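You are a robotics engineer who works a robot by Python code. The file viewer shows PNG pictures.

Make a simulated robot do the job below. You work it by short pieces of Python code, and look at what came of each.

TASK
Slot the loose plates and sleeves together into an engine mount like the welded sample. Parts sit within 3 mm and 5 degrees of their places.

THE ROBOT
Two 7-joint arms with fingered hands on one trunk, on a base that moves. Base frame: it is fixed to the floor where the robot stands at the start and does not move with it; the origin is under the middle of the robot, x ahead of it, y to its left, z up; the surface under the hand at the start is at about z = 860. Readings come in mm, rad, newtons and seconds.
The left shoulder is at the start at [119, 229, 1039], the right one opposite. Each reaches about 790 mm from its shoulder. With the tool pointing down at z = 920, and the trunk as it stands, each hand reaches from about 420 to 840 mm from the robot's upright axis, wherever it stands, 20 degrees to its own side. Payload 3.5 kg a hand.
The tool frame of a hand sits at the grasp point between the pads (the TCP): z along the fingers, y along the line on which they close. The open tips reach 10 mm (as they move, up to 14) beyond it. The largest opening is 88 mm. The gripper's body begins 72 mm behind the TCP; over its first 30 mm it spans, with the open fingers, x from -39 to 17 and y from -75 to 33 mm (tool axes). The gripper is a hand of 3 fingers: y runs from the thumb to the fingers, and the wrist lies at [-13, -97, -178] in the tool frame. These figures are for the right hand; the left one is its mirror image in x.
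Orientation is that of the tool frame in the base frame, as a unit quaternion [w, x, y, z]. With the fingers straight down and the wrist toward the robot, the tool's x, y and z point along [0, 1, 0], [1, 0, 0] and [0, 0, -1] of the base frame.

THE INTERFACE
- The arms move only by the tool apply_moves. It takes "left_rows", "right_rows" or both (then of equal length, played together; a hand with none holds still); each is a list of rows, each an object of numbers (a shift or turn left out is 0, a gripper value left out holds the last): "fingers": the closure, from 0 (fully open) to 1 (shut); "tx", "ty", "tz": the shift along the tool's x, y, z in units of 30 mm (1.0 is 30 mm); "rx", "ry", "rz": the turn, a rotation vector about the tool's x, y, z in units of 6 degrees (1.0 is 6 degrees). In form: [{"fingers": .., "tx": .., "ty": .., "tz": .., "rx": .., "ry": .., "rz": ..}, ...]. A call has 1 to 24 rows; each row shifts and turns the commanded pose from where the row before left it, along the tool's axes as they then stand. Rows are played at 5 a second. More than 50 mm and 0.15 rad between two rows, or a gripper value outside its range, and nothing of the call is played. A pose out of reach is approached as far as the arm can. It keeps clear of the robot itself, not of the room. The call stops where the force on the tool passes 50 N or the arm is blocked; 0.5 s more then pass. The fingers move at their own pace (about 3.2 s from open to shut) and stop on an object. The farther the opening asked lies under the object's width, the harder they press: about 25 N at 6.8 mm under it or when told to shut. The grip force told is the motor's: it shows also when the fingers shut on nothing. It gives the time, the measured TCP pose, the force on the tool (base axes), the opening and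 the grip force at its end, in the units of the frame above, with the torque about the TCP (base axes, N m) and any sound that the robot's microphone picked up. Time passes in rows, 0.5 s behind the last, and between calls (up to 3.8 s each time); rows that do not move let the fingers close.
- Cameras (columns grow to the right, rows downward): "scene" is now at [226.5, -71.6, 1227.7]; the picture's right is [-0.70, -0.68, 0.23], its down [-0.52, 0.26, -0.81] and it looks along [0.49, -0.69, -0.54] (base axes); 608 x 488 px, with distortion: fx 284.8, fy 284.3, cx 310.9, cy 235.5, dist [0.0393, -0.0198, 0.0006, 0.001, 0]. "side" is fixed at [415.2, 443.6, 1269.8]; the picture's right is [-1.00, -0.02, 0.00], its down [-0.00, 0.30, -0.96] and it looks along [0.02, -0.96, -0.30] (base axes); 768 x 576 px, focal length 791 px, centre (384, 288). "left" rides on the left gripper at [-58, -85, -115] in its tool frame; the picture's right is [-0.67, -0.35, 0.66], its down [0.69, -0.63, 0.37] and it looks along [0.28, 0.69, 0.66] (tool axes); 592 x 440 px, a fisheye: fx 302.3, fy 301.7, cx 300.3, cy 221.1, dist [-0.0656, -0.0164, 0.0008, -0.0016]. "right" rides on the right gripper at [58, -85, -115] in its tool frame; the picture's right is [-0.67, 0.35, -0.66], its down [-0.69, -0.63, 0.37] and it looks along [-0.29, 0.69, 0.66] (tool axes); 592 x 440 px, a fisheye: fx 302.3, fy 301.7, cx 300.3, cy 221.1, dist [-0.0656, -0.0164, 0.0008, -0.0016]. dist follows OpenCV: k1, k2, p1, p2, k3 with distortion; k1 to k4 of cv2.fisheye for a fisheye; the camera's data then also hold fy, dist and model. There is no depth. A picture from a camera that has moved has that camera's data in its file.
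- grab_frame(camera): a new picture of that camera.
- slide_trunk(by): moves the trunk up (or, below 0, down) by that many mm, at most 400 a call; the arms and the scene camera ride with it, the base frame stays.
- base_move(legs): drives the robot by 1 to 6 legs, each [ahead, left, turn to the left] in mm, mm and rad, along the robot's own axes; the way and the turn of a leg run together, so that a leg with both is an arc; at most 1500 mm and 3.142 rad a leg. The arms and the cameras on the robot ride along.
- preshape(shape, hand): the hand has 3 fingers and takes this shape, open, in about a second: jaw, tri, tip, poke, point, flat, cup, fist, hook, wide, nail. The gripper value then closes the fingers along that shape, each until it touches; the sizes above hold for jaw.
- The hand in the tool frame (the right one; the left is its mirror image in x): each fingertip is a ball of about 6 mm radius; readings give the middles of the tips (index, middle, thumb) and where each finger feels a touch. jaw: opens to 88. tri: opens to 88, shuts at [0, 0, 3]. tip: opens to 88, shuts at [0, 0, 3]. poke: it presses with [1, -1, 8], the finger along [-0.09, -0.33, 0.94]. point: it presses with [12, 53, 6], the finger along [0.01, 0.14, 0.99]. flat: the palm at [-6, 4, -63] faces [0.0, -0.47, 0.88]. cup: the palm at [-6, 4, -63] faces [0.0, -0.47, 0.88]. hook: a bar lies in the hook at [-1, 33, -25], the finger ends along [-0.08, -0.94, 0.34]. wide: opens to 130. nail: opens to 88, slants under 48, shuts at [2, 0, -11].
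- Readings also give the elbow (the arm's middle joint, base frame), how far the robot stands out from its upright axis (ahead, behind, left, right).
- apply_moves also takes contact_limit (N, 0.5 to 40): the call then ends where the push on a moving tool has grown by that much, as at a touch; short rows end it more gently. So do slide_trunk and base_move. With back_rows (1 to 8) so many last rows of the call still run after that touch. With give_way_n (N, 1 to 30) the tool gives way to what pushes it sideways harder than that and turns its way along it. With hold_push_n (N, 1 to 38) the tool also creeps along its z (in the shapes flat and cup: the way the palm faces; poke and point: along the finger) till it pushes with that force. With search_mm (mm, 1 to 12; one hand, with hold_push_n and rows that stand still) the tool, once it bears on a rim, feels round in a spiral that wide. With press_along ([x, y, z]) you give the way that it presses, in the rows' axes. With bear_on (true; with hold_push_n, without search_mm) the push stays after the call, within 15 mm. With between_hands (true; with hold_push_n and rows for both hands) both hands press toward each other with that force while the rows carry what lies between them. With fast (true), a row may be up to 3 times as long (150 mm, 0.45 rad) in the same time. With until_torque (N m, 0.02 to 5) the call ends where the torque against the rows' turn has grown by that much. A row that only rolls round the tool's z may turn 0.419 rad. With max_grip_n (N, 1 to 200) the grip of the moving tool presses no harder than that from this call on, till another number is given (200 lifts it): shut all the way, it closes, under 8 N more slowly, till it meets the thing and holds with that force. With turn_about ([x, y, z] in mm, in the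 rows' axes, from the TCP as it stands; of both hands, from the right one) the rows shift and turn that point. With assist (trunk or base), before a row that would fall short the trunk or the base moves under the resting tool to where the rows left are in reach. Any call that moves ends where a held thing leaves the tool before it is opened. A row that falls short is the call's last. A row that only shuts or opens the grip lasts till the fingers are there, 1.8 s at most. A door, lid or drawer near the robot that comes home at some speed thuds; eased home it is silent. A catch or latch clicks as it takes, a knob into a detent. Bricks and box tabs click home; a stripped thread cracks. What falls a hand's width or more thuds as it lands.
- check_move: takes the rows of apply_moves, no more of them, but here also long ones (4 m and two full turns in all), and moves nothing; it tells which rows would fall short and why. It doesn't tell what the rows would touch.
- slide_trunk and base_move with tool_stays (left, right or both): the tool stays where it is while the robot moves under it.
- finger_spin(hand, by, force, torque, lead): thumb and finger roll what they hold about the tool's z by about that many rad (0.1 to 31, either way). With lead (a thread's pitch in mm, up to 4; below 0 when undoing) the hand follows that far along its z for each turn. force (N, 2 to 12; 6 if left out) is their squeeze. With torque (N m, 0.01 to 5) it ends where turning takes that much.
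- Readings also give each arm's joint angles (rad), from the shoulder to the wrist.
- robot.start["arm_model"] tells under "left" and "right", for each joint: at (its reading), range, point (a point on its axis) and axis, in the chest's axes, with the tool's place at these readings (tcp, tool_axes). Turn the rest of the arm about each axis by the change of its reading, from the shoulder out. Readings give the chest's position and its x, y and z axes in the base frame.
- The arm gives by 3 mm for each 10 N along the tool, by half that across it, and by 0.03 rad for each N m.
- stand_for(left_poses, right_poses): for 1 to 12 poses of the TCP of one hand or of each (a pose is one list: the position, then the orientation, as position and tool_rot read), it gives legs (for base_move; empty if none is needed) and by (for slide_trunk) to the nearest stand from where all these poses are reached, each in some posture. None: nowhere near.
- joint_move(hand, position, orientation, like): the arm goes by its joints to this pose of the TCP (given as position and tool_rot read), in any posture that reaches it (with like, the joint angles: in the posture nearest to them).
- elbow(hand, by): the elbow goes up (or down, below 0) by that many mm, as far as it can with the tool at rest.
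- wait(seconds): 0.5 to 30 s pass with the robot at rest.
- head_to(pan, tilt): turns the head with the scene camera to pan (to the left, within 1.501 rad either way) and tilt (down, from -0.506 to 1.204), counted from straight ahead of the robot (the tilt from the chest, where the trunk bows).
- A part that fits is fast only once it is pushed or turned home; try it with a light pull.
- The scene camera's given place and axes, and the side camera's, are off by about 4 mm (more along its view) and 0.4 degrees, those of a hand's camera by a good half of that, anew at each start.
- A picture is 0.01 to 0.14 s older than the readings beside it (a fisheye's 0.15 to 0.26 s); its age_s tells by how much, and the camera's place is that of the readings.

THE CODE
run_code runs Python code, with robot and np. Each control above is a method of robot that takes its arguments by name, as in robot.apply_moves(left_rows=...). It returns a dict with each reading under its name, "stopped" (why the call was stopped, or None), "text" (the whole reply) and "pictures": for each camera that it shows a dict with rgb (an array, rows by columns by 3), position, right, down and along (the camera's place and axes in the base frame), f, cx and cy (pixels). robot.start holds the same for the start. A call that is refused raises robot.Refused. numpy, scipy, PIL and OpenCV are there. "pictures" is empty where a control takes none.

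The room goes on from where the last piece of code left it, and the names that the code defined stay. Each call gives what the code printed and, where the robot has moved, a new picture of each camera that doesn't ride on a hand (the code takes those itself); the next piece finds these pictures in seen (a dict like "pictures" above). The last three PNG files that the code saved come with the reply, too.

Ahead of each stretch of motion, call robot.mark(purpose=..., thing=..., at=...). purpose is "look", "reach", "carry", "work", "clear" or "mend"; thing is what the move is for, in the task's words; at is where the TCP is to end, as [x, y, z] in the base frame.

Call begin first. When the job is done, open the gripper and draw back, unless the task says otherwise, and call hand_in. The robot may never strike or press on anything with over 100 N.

Request:
begin()

```text
The code runs in /workdir/runs/start0.
time_s: 0.0
left_position: [463.2, -66.9, 1185.7]
left_tool_rot: [-0.002, 0.707, 0.707, -0.001]
left_wrist_force: [0.5, 0.7, -0.3]
left_ft_torque: [0.04, 0.05, 0.02]
left_finger_gap: 87.8
left_grip_force: 0.0
left_shape: jaw
left_fingertips: [[-4.4, 49.2, 2.4], [9.2, 49.6, 3.2], [-1.1, -50.4, 1.2]]
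left_joint angles: [2.868, 0.639, -1.571, 1.349, -1.848, 1.934, -2.48]
left_elbow: [284.4, 214.5, 1291.0]
right_position: [322.7, -388.0, 1132.3]
right_tool_rot: [-0.001, 0.707, 0.707, 0.0]
right_wrist_force: [0.6, -0.3, -0.1]
right_ft_torque: [0.02, 0.0, 0.02]
right_finger_gap: 87.4
right_grip_force: 0.1
right_shape: jaw
right_fingertips: [[5.1, 49.6, 2.5], [-8.6, 50.3, 3.1], [0.0, -50.2, 0.7]]
right_joint angles: [-0.62, 1.702, 2.021, 2.011, 2.852, -2.414, 1.534]
right_elbow: [92.4, -530.4, 1091.3]
trunk travel left (down, up): [-106.0, 349.0]
robot x, y, heading: [-0.3, -2.0, -0.004]
stands out: [527.0, 241.0, 290.0, 602.0]
chest position: [67.6, -1.3, 1016.4]
chest axes: [[0.9487, 0.0006, -0.3162], [0.0, 1.0, 0.0018], [0.3162, -0.0017, 0.9487]]
head pan, tilt: [-0.829, 0.365]
at 0 s; pictures: scene, side
```

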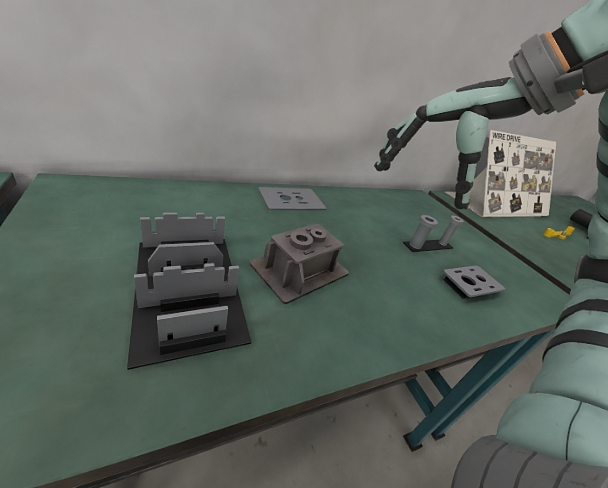

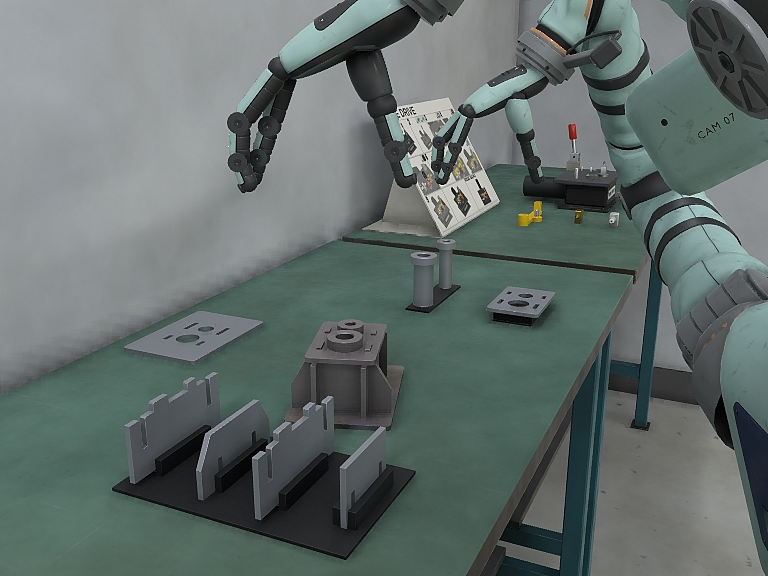

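```python
import numpy as np, cv2, os, json
from PIL import Image
print(os.getcwd())
print(robot.start.keys())
for k,v in robot.start.items():
    if k not in('pictures','text'): print(k, v)
P0={}
for c in ['scene','side','left','right']:
    r=robot.grab_frame(camera=c)
    p=r['pictures'][c]
    P0[c]=p
    print(c,{k:v for k,v in p.items() if k!='rgb'})
    Image.fromarray(p['rgb']).save(f'{c}0.png')
def crop(p,box,s,name):
    im=Image.fromarray(p['rgb'] if isinstance(p,dict) else p).crop(box)
    im=im.resize((im.width*s,im.height*s),Image.BICUBIC); im.save(name)
crop(P0['side'],(100,290,440,570),4,'a.png')
```

```text
/workdir/runs/start0
dict_keys(['stopped', 'text', 'time_s', 'left_position', 'left_tool_rot', 'left_wrist_force', 'left_ft_torque', 'left_finger_gap', 'left_grip_force', 'left_shape', 'left_fingertips', 'left_joint angles', 'left_elbow', 'right_position', 'right_tool_rot', 'right_wrist_force', 'right_ft_torque', 'right_finger_gap', 'right_grip_force', 'right_shape', 'right_fingertips', 'right_joint angles', 'right_elbow', 'trunk travel left (down, up)', 'robot x, y, heading', 'stands out', 'chest position', 'chest axes', 'head pan, tilt', 'pictures', 'arm_model'])
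stopped None
time_s 0.0
left_position [463.2, -66.9, 1185.7]
left_tool_rot [-0.002, 0.707, 0.707, -0.001]
left_wrist_force [0.5, 0.7, -0.3]
left_ft_torque [0.04, 0.05, 0.02]
left_finger_gap 87.8
left_grip_force 0.0
left_shape jaw
left_fingertips [[-4.4, 49.2, 2.4], [9.2, 49.6, 3.2], [-1.1, -50.4, 1.2]]
left_joint angles [2.868, 0.639, -1.571, 1.349, -1.848, 1.934, -2.48]
left_elbow [284.4, 214.5, 1291.0]
right_position [322.7, -388.0, 1132.3]
right_tool_rot [-0.001, 0.707, 0.707, 0.0]
right_wrist_force [0.6, -0.3, -0.1]
right_ft_torque [0.02, 0.0, 0.02]
right_finger_gap 87.4
right_grip_force 0.1
right_shape jaw
right_fingertips [[5.1, 49.6, 2.5], [-8.6, 50.3, 3.1], [0.0, -50.2, 0.7]]
right_joint angles [-0.62, 1.702, 2.021, 2.011, 2.852, -2.414, 1.534]
right_elbow [92.4, -530.4, 1091.3]
trunk travel left (down, up) [-106.0, 349.0]
robot x, y, heading [-0.3, -2.0, -0.004]
stands out [527.0, 241.0, 290.0, 602.0]
chest position [67.6, -1.3, 1016.4]
chest axes [[0.9487, 0.0006, -0.3162], [0.0, 1.0, 0.0018], [0.3162, -0.0017, 0.9487]]
head pan, tilt [-0.829, 0.365]
arm_model {'left': {'at': [2.8667, 0.63844, -1.57149, 1.34879, -1.84778, 1.93313, -2.47941], 'range': [[-1.15192, 2.96706], [-0.40143, 2.56563], [-2.56563, 2.56563], [0.03491, 2.51327], [-2.86234, 2.86234], [-2.86234, 2.86234], [-3.00197, 3.00197]], 'point': [[36.6, 174.8, 0.1], [41.9, 230.7, 37.4], [64.8, 235.2, 124.7], [120.7, 217.1, 329.2], [140.4, 137.0, 378.2], [168.3, -49.6, 424.9], [213.7, -49.7, 393.8]], 'axis': [[0.0004, -0.9558, -0.2939], [-0.9633, -0.0792, 0.2564], [-0.253, -0.0503, -0.9662], [0.9633, 0.0799, -0.2564], [-0.1436, 0.96, -0.2403], [-0.1108, 0.6848, 0.7203], [-0.8247, 0.002, 0.5656]], 'slides': [False, False, False, False, False, False, False], 'tcp': [316.7, -62.7, 287.2], 'tool_axes': [[0.0007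, 1.0, -0.0024], [0.948, 0.0001, 0.3182], [0.3182, -0.0025, -0.948]]}, 'right': {'at': [-0.61924, 1.70222, 2.02127, 2.0101, 2.851, -2.41449, 1.53397], 'range': [[-1.15192, 2.96706], [-0.40143, 2.56563], [-2.56563, 2.56563], [0.03491, 2.51327], [-2.86234, 2.86234], [-2.86234, 2.86234], [-3.00197, 3.00197]], 'point': [[36.4, -171.2, 0.7], [24.8, -237.5, 4.3], [15.9, -326.2, 19.0], [-0.3, -529.0, 81.4], [16.0, -502.6, 172.2], [51.8, -395.8, 330.6], [97.2, -395.9, 299.5]], 'axis': [[-0.0015, -0.9548, 0.2971], [-0.816, 0.1729, 0.5516], [-0.0984, -0.9818, 0.1622], [-0.9826, 0.1217, 0.1404], [0.1845, 0.5493, 0.815], [0.902, -0.0313, 0.4306], [0.8246, -0.0019, -0.5658]], 'slides': [False, False, False, False, False, False, False], 'tcp': [200.3, -383.6, 192.8], 'tool_axes': [[0.0005, 1.0, -0.0026], [0.9481, 0.0003, 0.318], [0.318, -0.0026, -0.9481]]}}
scene {'position': array([ 226.5,  -71.6, 1227.7]), 'right': array([-0.6992, -0.6763,  0.2318]), 'down': array([-0.5241,  0.2644, -0.8095]), 'along': array([ 0.4862, -0.6875, -0.5393]), 'f': 284.8, 'cx': 310.9, 'cy': 235.5, 'fy': 284.3, 'dist': array([ 0.0393, -0.0198,  0.0006,  0.001 ,  0.    ]), 'model': 'radial', 'age_s': 0.013}
side {'position': array([ 415.2,  443.6, 1269.8]), 'right': array([-0.9999, -0.0158,  0.    ]), 'down': array([-0.0047,  0.2957, -0.9553]), 'along': array([ 0.0151, -0.9551, -0.2957]), 'f': 791.3, 'cx': 384.0, 'cy': 288.0, 'age_s': 0.035}
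left {'position': array([ 379.2, -125.6, 1300.5]), 'right': array([-0.3504, -0.6697, -0.6549]), 'down': array([-0.63  ,  0.6859, -0.3643]), 'along': array([ 0.6931,  0.2849, -0.6621]), 'f': 302.3, 'cx': 300.3, 'cy': 221.1, 'fy': 301.7, 'dist': array([-0.0656, -0.0164,  0.0008, -0.0016]), 'model': 'fisheye', 'age_s': 0.243}
right {'position': array([ 236.6, -329.3, 1245.9]), 'right': array([ 0.3503, -0.6692,  0.6552]), 'down': array([-0.6301, -0.686 , -0.3639]), 'along': array([ 0.6931, -0.2853, -0.662 ]), 'f': 302.3, 'cx': 300.3, 'cy': 221.1, 'fy': 301.7, 'dist': array([-0.0656, -0.0164,  0.0008, -0.0016]), 'model': 'fisheye', 'age_s': 0.197}
at 0 s; pictures: left0.png, right0.png, a.png
```

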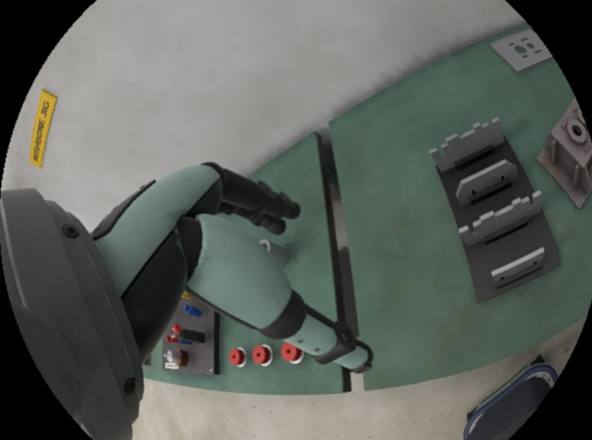

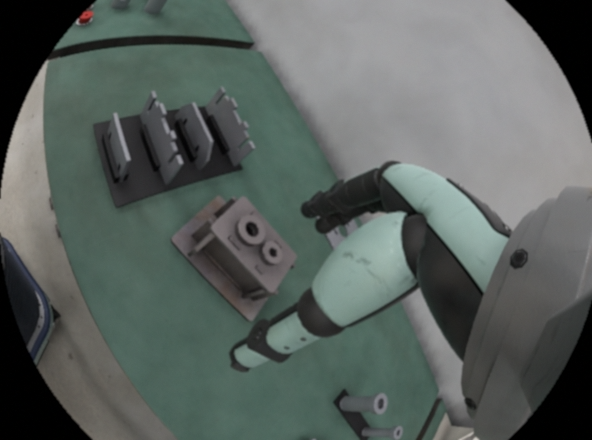

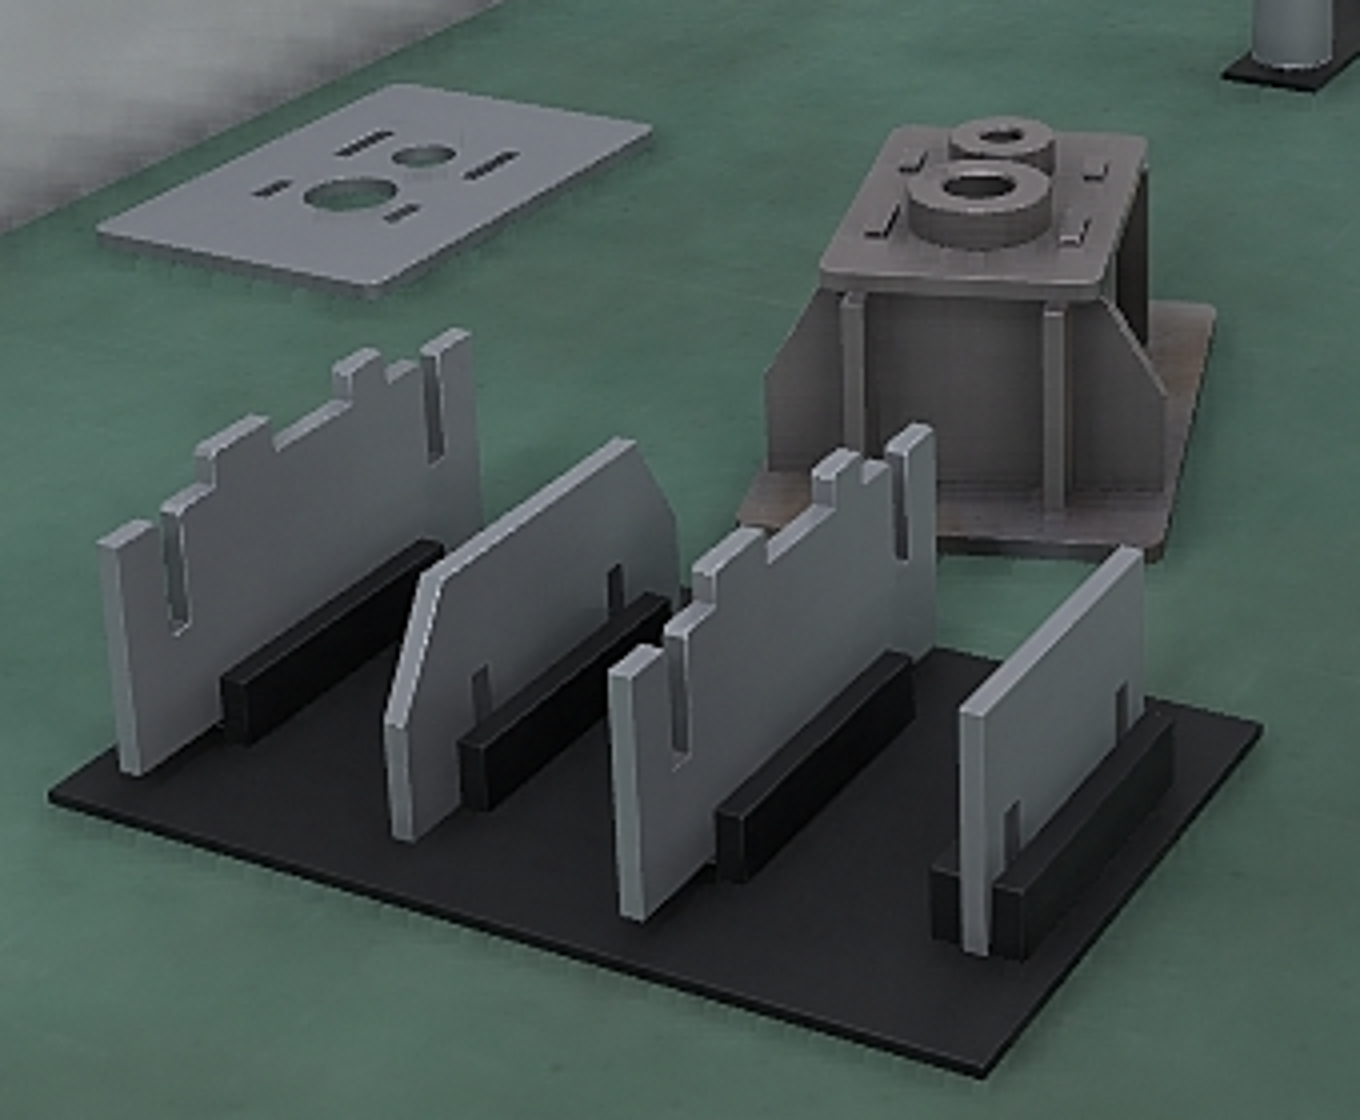

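```python
def grab(c,n=6):
    acc=None
    for i in range(n):
        p=robot.grab_frame(camera=c)['pictures'][c]
        acc=p['rgb'].astype(float) if acc is None else acc+p['rgb']
    p=dict(p); p['f32']=acc/n; p['rgb']=np.clip(acc/n+.5,0,255).astype(np.uint8); p['name']=c
    return p
for c in ['scene','side','left','right']: P0[c]=grab(c,10)
def crop(p,box,s,name,gain=1.0,gamma=1.0):
    a=p['f32'] if 'f32' in p else p['rgb'].astype(float)
    x0,y0,x1,y1=box
    a=a[y0:y1,x0:x1].astype(np.float32)
    a=cv2.resize(a,None,fx=s,fy=s,interpolation=cv2.INTER_CUBIC)
    a=(np.clip(a*gain/255,0,1)**gamma*255).astype(np.uint8)
    if name: Image.fromarray(a).save(name)
    return a
crop(P0['scene'],(120,170,360,380),6,'a.png',1.5)
crop(P0['side'],(390,225,570,335),7,'b.png',1.4)
crop(P0['right'],(80,70,330,330),5,'c.png',1.4)
```

```text
at 0 s; pictures: a.png, b.png, c.png
```

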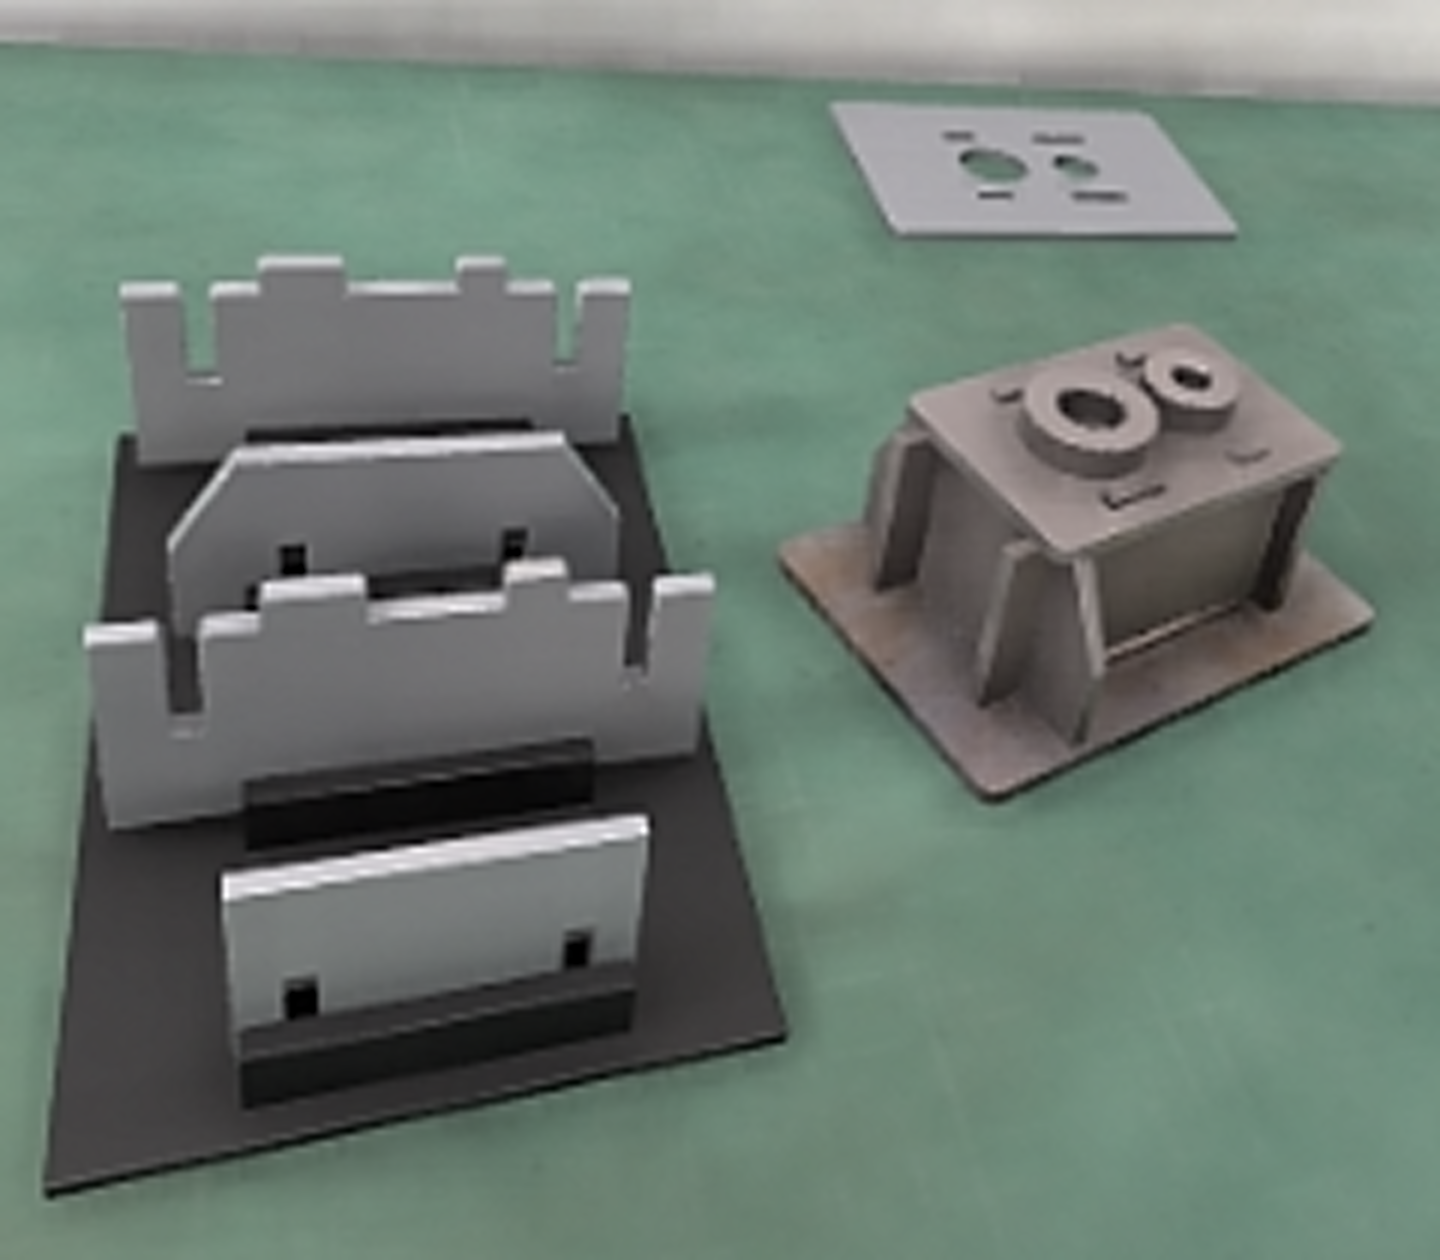

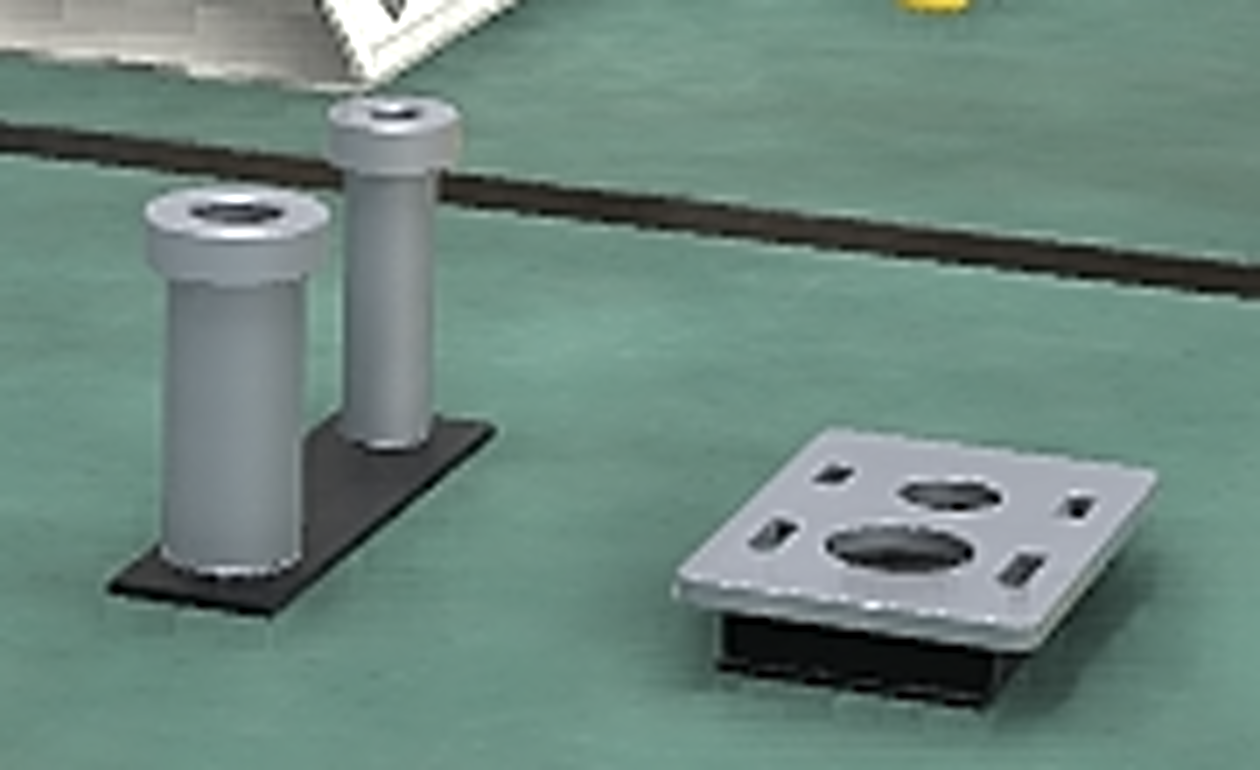

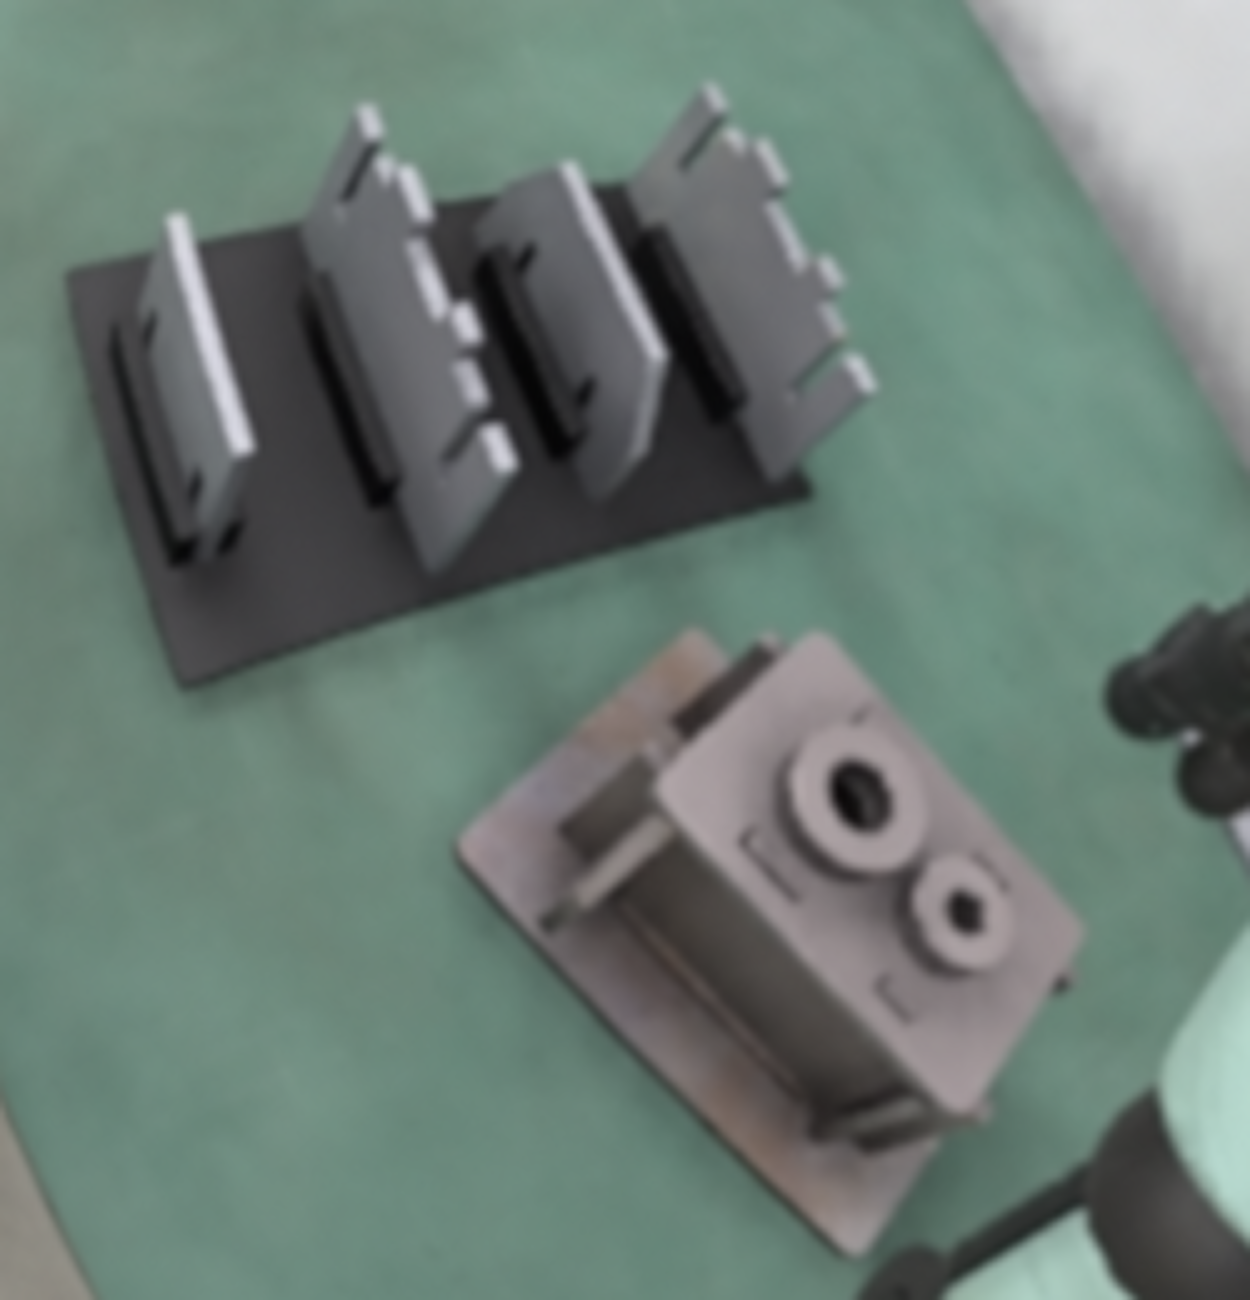

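```python
from scipy.spatial.transform import Rotation as Rot
from scipy.optimize import least_squares
np.set_printoptions(precision=2,suppress=True,linewidth=160)
def camR(p):
    R=np.array([p['right'],p['down'],p['along']],float)
    u,s,vt=np.linalg.svd(R); return u@vt
def proj(p,X):
    X=np.atleast_2d(np.array(X,float))
    Xc=(X-p['position'])@camR(p).T
    fx=p['f']; fy=p.get('fy',fx); m=p.get('model')
    if m=='fisheye':
        r=np.hypot(Xc[:,0],Xc[:,1]); th=np.arctan2(r,Xc[:,2]); k=p['dist']
        td=th*(1+k[0]*th**2+k[1]*th**4+k[2]*th**6+k[3]*th**8)
        x=Xc[:,0]/np.maximum(r,1e-9)*td; y=Xc[:,1]/np.maximum(r,1e-9)*td
    else:
        x=Xc[:,0]/Xc[:,2]; y=Xc[:,1]/Xc[:,2]
        if m=='radial':
            k1,k2,p1,p2,k3=p['dist']; r2=x*x+y*y; d=1+k1*r2+k2*r2**2+k3*r2**3
            x,y=x*d+2*p1*x*y+p2*(r2+2*x*x), y*d+p1*(r2+2*y*y)+2*p2*x*y
    return np.c_[fx*x+p['cx'],fy*y+p['cy']]
def ray(p,uv):
    uv=np.atleast_2d(np.array(uv,float)); fx=p['f']; fy=p.get('fy',fx); m=p.get('model')
    K=np.array([[fx,0,p['cx']],[0,fy,p['cy']],[0,0,1]])
    x=(uv[:,0]-p['cx'])/fx; y=(uv[:,1]-p['cy'])/fy
    if m=='fisheye':
        td=np.hypot(x,y); th=td.copy(); k=p['dist']
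        for i in range(30): th=td/(1+k[0]*th**2+k[1]*th**4+k[2]*th**6+k[3]*th**8)
        d=np.c_[x/np.maximum(td,1e-9)*np.sin(th),y/np.maximum(td,1e-9)*np.sin(th),np.cos(th)]
    else:
        if m=='radial':
            q=cv2.undistortPoints(uv.reshape(-1,1,2),K,np.array(p['dist'])).reshape(-1,2); x,y=q.T
        d=np.c_[x,y,np.ones(len(x))]; d/=np.linalg.norm(d,axis=1)[:,None]
    return d@camR(p)
def onz(p,uv,z):
    d=ray(p,uv); t=(z-p['position'][2])/d[:,2]; return p['position']+d*t[:,None]
def tri(obs):
    A=np.zeros((3,3)); b=np.zeros(3)
    for p,uv in obs:
        d=ray(p,uv)[0]; M=np.eye(3)-np.outer(d,d); A+=M; b+=M@p['position']
    X=np.linalg.solve(A,b)
    return X,[float(np.linalg.norm(np.cross(X-p['position'],ray(p,uv)[0])).round(1)) for p,uv in obs]
# continuous pixel coords (pixel centre = i+0.5 assumed)
def sc(u,v): return (P0['scene'],(120+u/6,170+v/6))
def sd(u,v): return (P0['side'],(100+u/4,290+v/4))
def sd2(u,v): return (P0['side'],(390+u/7,225+v/7))
def rt(u,v): return (P0['right'],(80+u/5,70+v/5))
pts={
'rack near-left':[sc(46,1192),sd(985,1072),rt(68,272)],
'rack near-right':[sc(787,1035),sd(1262,724),rt(183,686)],
'plain top L':[sc(222,880),sd(970,711),rt(175,214)],
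'plain top R':[sc(648,822),sd(1131,549),rt(243,452)],
'wall1 top L':[sc(85,635),sd(620,672),rt(365,106)],
'wall1 top R':[sc(713,582),sd(921,425),rt(507,468)],
'wall2 top L':[sc(121,290),sd(109,543),rt(708,88)],
'wall2 top R':[sc(629,286),sd(460,330),rt(868,388)],
'gus top L':[sc(236,456),sd(430,574),rt(567,163)],
'gus top R':[sc(563,438),sd(625,440),rt(659,356)],
'base c1':[sc(828,102),sd(93,230)],
'base c2':[sc(893,233),sd(374,288)],
'base c3':[sc(1240,233),sd(658,124)],
'base c4':[sc(1148,113),sd(400,82)],
'samp base c':[sc(988,797),sd(1165,545),rt(453,845)],
'samp base c2':[sc(1380,615),sd(1217,306),rt(855,1262)],
'samp top c':[sc(1063,552),sd(1103,286),rt(655,792)],
'samp top c2':[sc(1345,447),sd(1149,137),rt(965,1115)],
'samp top c3':[sc(905,398),sd(817,271),rt(818,625)],
'samp top c4':[sc(1182,320),sd(895,124),rt(1090,930)],
'samp big':[sc(1090,407),sd(978,185),rt(860,796)],
'samp small':[sc(1190,377),sd(1001,135),rt(964,912)],
}
for k,o in pts.items(): print(k,*tri(o))
crop(P0['scene'],(390,200,520,310),9,'a.png',1.5)
crop(P0['left'],(420,10,592,310),4,'b.png',1.5)
crop(P0['scene'],(245,175,340,220),14,'c.png',1.5)
```

```text
rack near-left [ 457.42 -115.68  865.88] [4.2, 3.6, 1.1]
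rack near-right [ 397.74 -249.55  868.96] [4.3, 3.5, 0.8]
plain top L [ 461.25 -153.47  927.59] [4.3, 2.8, 1.7]
plain top R [ 428.48 -226.64  927.96] [4.1, 2.6, 1.5]
wall1 top L [ 534.97 -156.83  933.1 ] [2.8, 1.4, 1.6]
wall1 top R [ 480.94 -277.9   934.3 ] [2.9, 1.3, 1.6]
wall2 top L [ 661.56 -211.92  932.54] [1.9, 0.8, 2.4]
wall2 top R [ 606.96 -332.28  934.46] [1.8, 0.6, 2.1]
gus top L [ 587.25 -209.24  927.32] [2.0, 0.7, 1.9]
gus top R [ 555.2  -280.42  928.46] [2.6, 1.2, 1.5]
base c1 [ 784.82 -552.34  875.49] [0.3, 0.3]
base c2 [ 677.55 -504.36  875.31] [0.7, 0.7]
base c3 [ 607.91 -647.57  880.97] [0.5, 0.5]
base c4 [ 714.83 -697.55  879.68] [0.6, 0.6]
samp base c [ 422.41 -335.31  873.17] [4.6, 3.4, 1.6]
samp base c2 [ 406.46 -498.56  874.65] [5.1, 3.1, 2.4]
samp top c [ 439.68 -362.57  937.41] [4.3, 3.1, 1.8]
samp top c2 [ 428.52 -475.13  940.35] [4.5, 3.3, 1.9]
samp top c3 [ 517.01 -368.68  937.81] [2.7, 1.0, 1.7]
samp top c4 [ 506.48 -483.66  939.32] [4.4, 1.6, 3.0]
samp big [ 474.91 -403.09  950.22] [3.6, 1.3, 2.4]
samp small [ 470.73 -443.39  950.79] [4.0, 1.4, 2.7]
at 0 s; pictures: a.png, b.png, c.png
```

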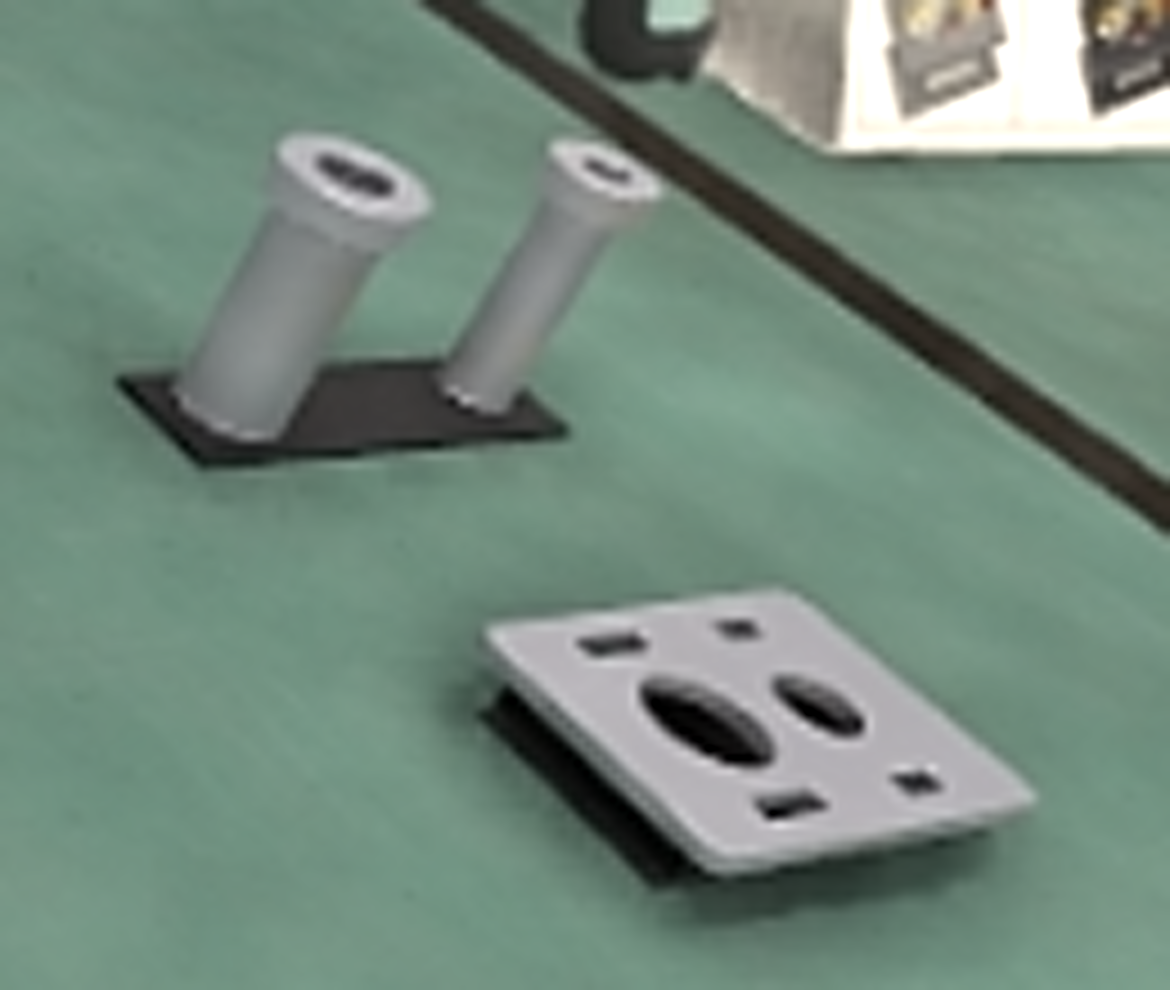

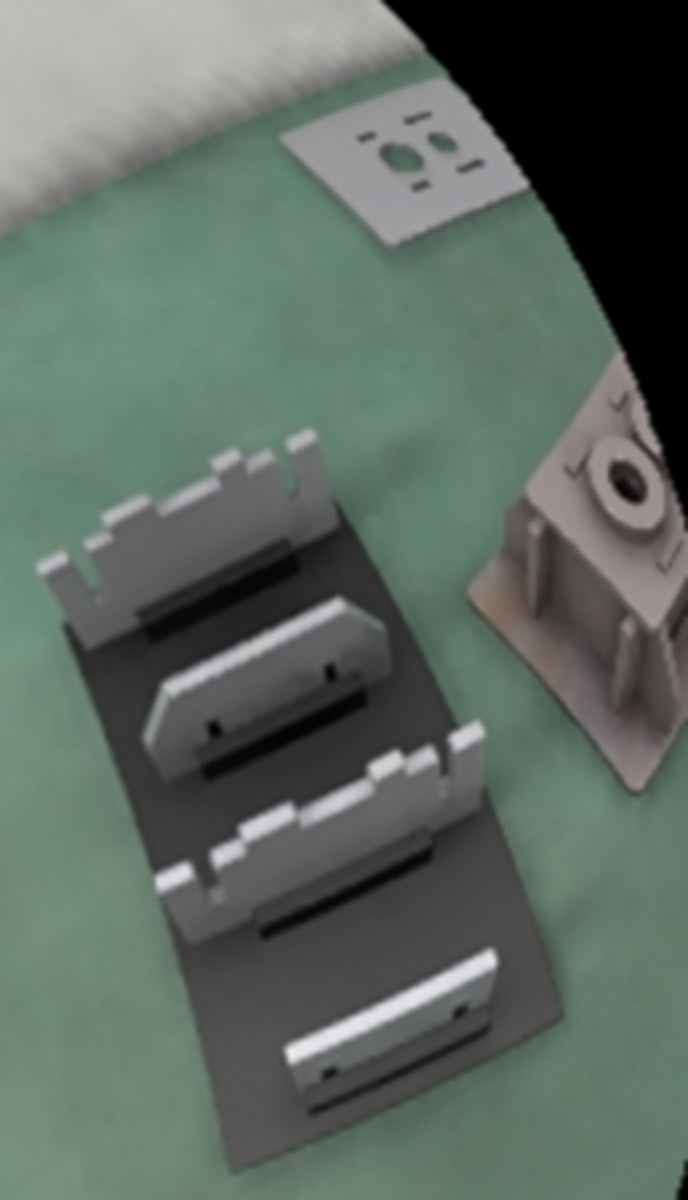

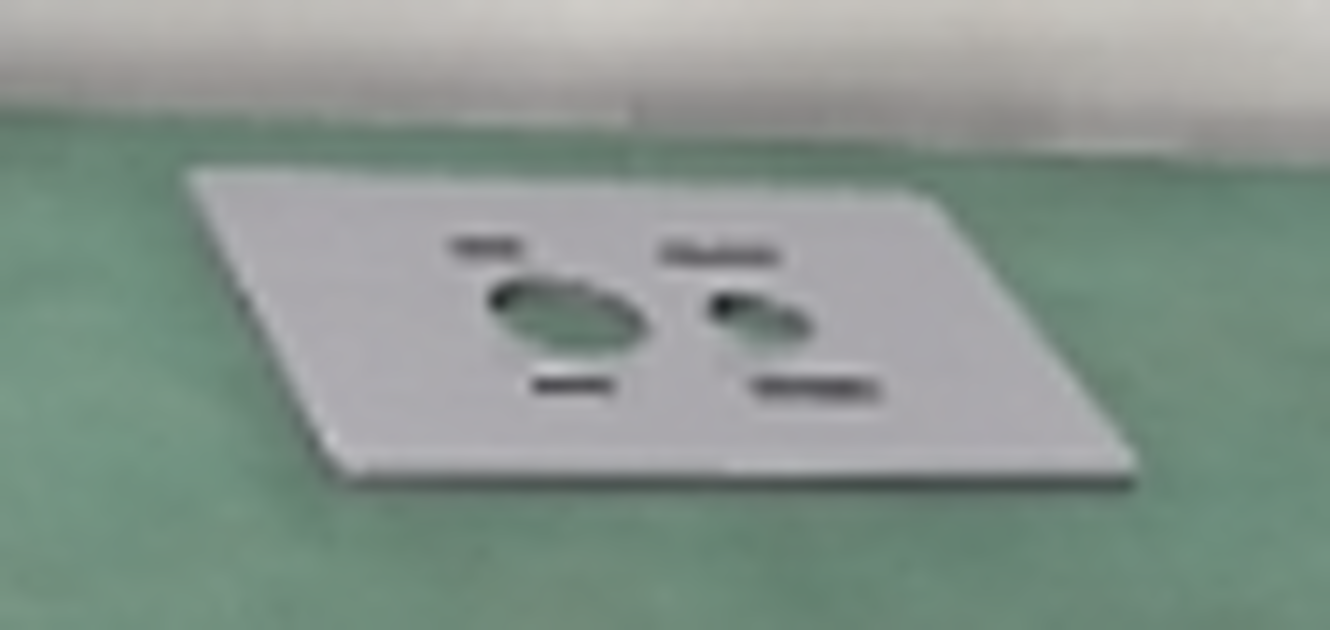

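```python
def sc2(u,v): return (P0['scene'],(390+u/9,200+v/9))
def sc3(u,v): return (P0['scene'],(245+u/14,175+v/14))
def lf(u,v): return (P0['left'],(420+u/4,10+v/4))
pts['rack near-left'].append(lf(232,1172)); pts['rack near-right'].append(lf(564,1017))
pts['plain top L'].append(lf(288,1057)); pts['plain top R'].append(lf(495,957))
pts['wall1 top L'].append(lf(157,886)); pts['wall1 top R'].append(lf(483,730))
pts['wall2 top L'].append(lf(39,570)); pts['wall2 top R'].append(lf(315,435))
pts['gus top L'].append(lf(167,688)); pts['gus top R'].append(lf(343,603))
pts['base c1'].append(lf(277,137)); pts['base c2'].append(lf(391,246))
pts['samp base c'].append(lf(637,797)); pts['samp top c'].append(lf(648,632)); pts['samp top c3'].append(lf(524,491)); pts['samp big'].append(lf(627,481))
pts['base big']=[sc3(568,315),sd(351,194),lf(401,158)]
pts['base small']=[sc3(759,320),sd(423,155),lf(442,142)]
pts['base s1']=[sc3(486,247),sd(271,189),lf(367,137)]
pts['base s2']=[sc3(573,385),sd(401,212),lf(421,186)]
pts['base l1']=[sc3(719,256),sd(364,143),lf(418,119)]
pts['base l2']=[sc3(816,388),sd(491,165),lf(470,166)]
pts['slv big']=[sc2(354,177),sd2(238,211),(P0['right'],(381,404))]
pts['slv small']=[sc2(606,170),sd2(394,113),(P0['right'],(398,433))]
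pts['top big']=[sc2(707,721),sd2(899,549)]
pts['top small']=[sc2(818,705),sd2(950,495)]
pts['top l1']=[sc2(613,643),sd2(774,535)]
pts['top l2']=[sc2(791,804),sd2(1022,570)]
pts['top s1']=[sc2(738,628),sd2(835,474)]
pts['top s2']=[sc2(916,782),sd2(1077,507)]
pts['top c1']=[sc2(478,624),sd2(668,580)]
pts['top c2']=[sc2(715,868),sd2(1036,632)]
pts['top c3']=[sc2(1042,798),sd2(1162,470)]
pts['top c4']=[sc2(790,587),sd2(829,426)]
names=list(pts); cams=['scene','side','left','right']
def adj(p,d):
    q=dict(p); R=camR(p); R2=Rot.from_rotvec(d[3:]).as_matrix()@R
    q['position']=p['position']+R.T@d[:3]; q['right'],q['down'],q['along']=R2; return q
groups=[[n for n in names if n.startswith(g)] for g in ['rack',('plain','gus'),'wall',('base','samp base'),'samp top','slv','top']]
X0=np.array([tri(pts[n])[0] for n in names])
def res(x):
    D=x[:24].reshape(4,6); X=x[24:].reshape(-1,3); r=[]
    C={c:adj(P0[c],D[i]) for i,c in enumerate(cams)}
    for i,n in enumerate(names):
        for p,uv in pts[n]: r+=list((proj(C[p['name']],X[i])[0]-uv)/0.5)
    for i in range(4):
        s=1 if i<2 else 0.6
        r+=list(D[i,:3]/(np.array([3,3,5])*s))+list(D[i,3:]/(0.005*s))
    for g in groups:
        z=np.array([X[names.index(n),2] for n in g]); r+=list((z-z.mean())/0.3)
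    return np.array(r)
s=least_squares(res,np.r_[np.zeros(24),X0.ravel()],loss='soft_l1',x_scale='jac')
D0=s.x[:24].reshape(4,6); X=s.x[24:].reshape(-1,3)
print(D0[:,:3],np.degrees(D0[:,3:]),s.cost)
W={n:X[i] for i,n in enumerate(names)}
for n in names: print(n,W[n])
C0={c:adj(P0[c],D0[i]) for i,c in enumerate(cams)}
print(onz(C0['scene'],[(60,478),(300,403),(550,326),(38,174),(428,191)],860))
print(onz(C0['side'],[(466,575),(633,277),(340,240),(0,395)],860))
```

```text
[[ 0.52  2.58 -7.58]
 [-2.36  0.02  6.34]
 [-0.14  1.02  1.22]
 [ 1.66  0.01 -0.42]] [[ 0.19 -0.05 -0.24]
 [ 0.25  0.22  0.15]
 [ 0.06 -0.05  0.02]
 [-0.02 -0.07  0.01]] 29.108535109443153
rack near-left [ 459.31 -113.07  863.19]
rack near-right [ 400.05 -249.55  863.4 ]
plain top L [ 464.04 -151.5   923.78]
plain top R [ 431.44 -226.1   923.6 ]
wall1 top L [ 538.27 -154.88  929.9 ]
wall1 top R [ 484.4  -278.25  929.75]
wall2 top L [ 665.54 -210.81  929.83]
wall2 top R [ 611.98 -333.54  929.81]
gus top L [ 591.48 -208.62  923.78]
gus top R [ 559.61 -281.03  923.73]
base c1 [ 793.29 -560.55  866.39]
base c2 [ 684.56 -512.36  866.35]
base c3 [ 617.75 -668.96  866.43]
base c4 [ 725.81 -716.23  866.4 ]
samp base c [ 425.34 -337.44  866.48]
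samp base c2 [ 409.77 -504.95  866.32]
samp top c [ 443.11 -364.95  931.86]
samp top c2 [ 432.9  -482.38  932.02]
samp top c3 [ 521.72 -371.61  932.01]
samp top c4 [ 511.54 -490.48  932.04]
samp big [ 479.34 -407.03  943.98]
samp small [ 475.3  -448.72  944.02]
base big [ 713.87 -595.97  866.4 ]
base small [ 697.53 -634.92  866.4 ]
base s1 [ 743.13 -599.98  866.39]
base s2 [ 691.85 -578.38  866.41]
base l1 [ 722.   -646.91  866.4 ]
base l2 [ 670.96 -625.49  866.42]
slv big [ 378.83 -759.55  945.57]
slv small [ 338.82 -851.    945.57]
top big [ 233.8  -718.8   881.11]
top small [ 216.86 -757.27  881.12]
top l1 [ 260.45 -727.64  881.13]
top l2 [ 209.16 -705.12  881.11]
top s1 [ 241.21 -771.66  881.14]
top s2 [ 190.05 -748.55  881.14]
top c1 [ 286.54 -698.09  881.09]
top c2 [ 213.6  -661.76  881.17]
top c3 [ 165.97 -776.16  881.14]
top c4 [ 237.86 -808.73  881.14]
[[  391.71   -33.28   860.  ]
 [  295.81  -248.8    860.  ]
 [   64.9   -773.19   860.  ]
 [ 1015.48  -134.74   860.  ]
 [  540.77 -1217.36   860.  ]]
[[  362.46   -97.44   860.  ]
 [   -3.54  -936.42   860.  ]
 [  543.88 -1197.57   860.  ]
 [  895.29  -420.1    860.  ]]
at 0 s; pictures: none, as the robot has not moved
```

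```python
def Rdown(yaw_deg):
    # tool y points along heading yaw; z down
    a=np.radians(yaw_deg); y=np.array([np.cos(a),np.sin(a),0]); z=np.array([0,0,-1.]); x=np.cross(y,z)
    return np.c_[x,y,z]
def R2q(R):
    q=Rot.from_matrix(R).as_quat(); return [float(q[3]),float(q[0]),float(q[1]),float(q[2])]
def q2R(q): return Rot.from_quat([q[1],q[2],q[3],q[0]]).as_matrix()
def pose(p,yaw): return [float(v) for v in p]+R2q(Rdown(yaw))
Y=-23.6
U=np.array([np.cos(np.radians(Y)),np.sin(np.radians(Y)),0]); V=np.array([-U[1],U[0],0]); Z=np.array([0,0,1.])
B=np.array([705.4,-614.5,0])
LP=[pose([447.7,-188.8,910],Y),pose([511,-216.6,915],Y),pose([639,-272,915],Y),pose([447.7,-188.8,1020],Y),
    pose(B+28*U+912*Z,Y),pose(B+28*U+1000*Z,Y),pose(B+50*V+912*Z,Y-90),pose(B-50*V+912*Z,Y-90),pose(B-50*V+1000*Z,Y-90)]
RP=[pose([226,-736,878],Y),pose([226,-736,1000],Y),pose([379,-760,935],Y),pose([339,-851,935],Y),pose(B+930*Z,Y),pose(B+1040*Z,Y)]
for a in [dict(left_poses=LP),dict(right_poses=RP),dict(left_poses=LP,right_poses=RP)]:
    try: print(robot.stand_for(**a)['text'])
    except Exception as e: print(repr(e))
RP2=[pose([447.7,-188.8,910],Y),pose([639,-272,915],Y),pose(B+28*U+912*Z,Y),pose(B+50*V+912*Z,Y+90),pose(B-50*V+912*Z,Y+90)]+RP
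print(robot.stand_for(right_poses=RP2))
```

```text
legs: [[75.0, -375.0, 0.0], [0.0, 0.0, -1.571]]
by: 100.0
legs: [[150.0, -150.0, 0.0]]
by: 100.0
legs: None
by: None
{'stopped': None, 'text': 'legs: [[150.0, -225.0, 0.0], [0.0, 0.0, 0.262]]\nby: 100.0', 'legs': [[150.0, -225.0, 0.0], [0.0, 0.0, 0.262]], 'by': 100.0, 'pictures': {}}
at 0 s; pictures: scene, side
```

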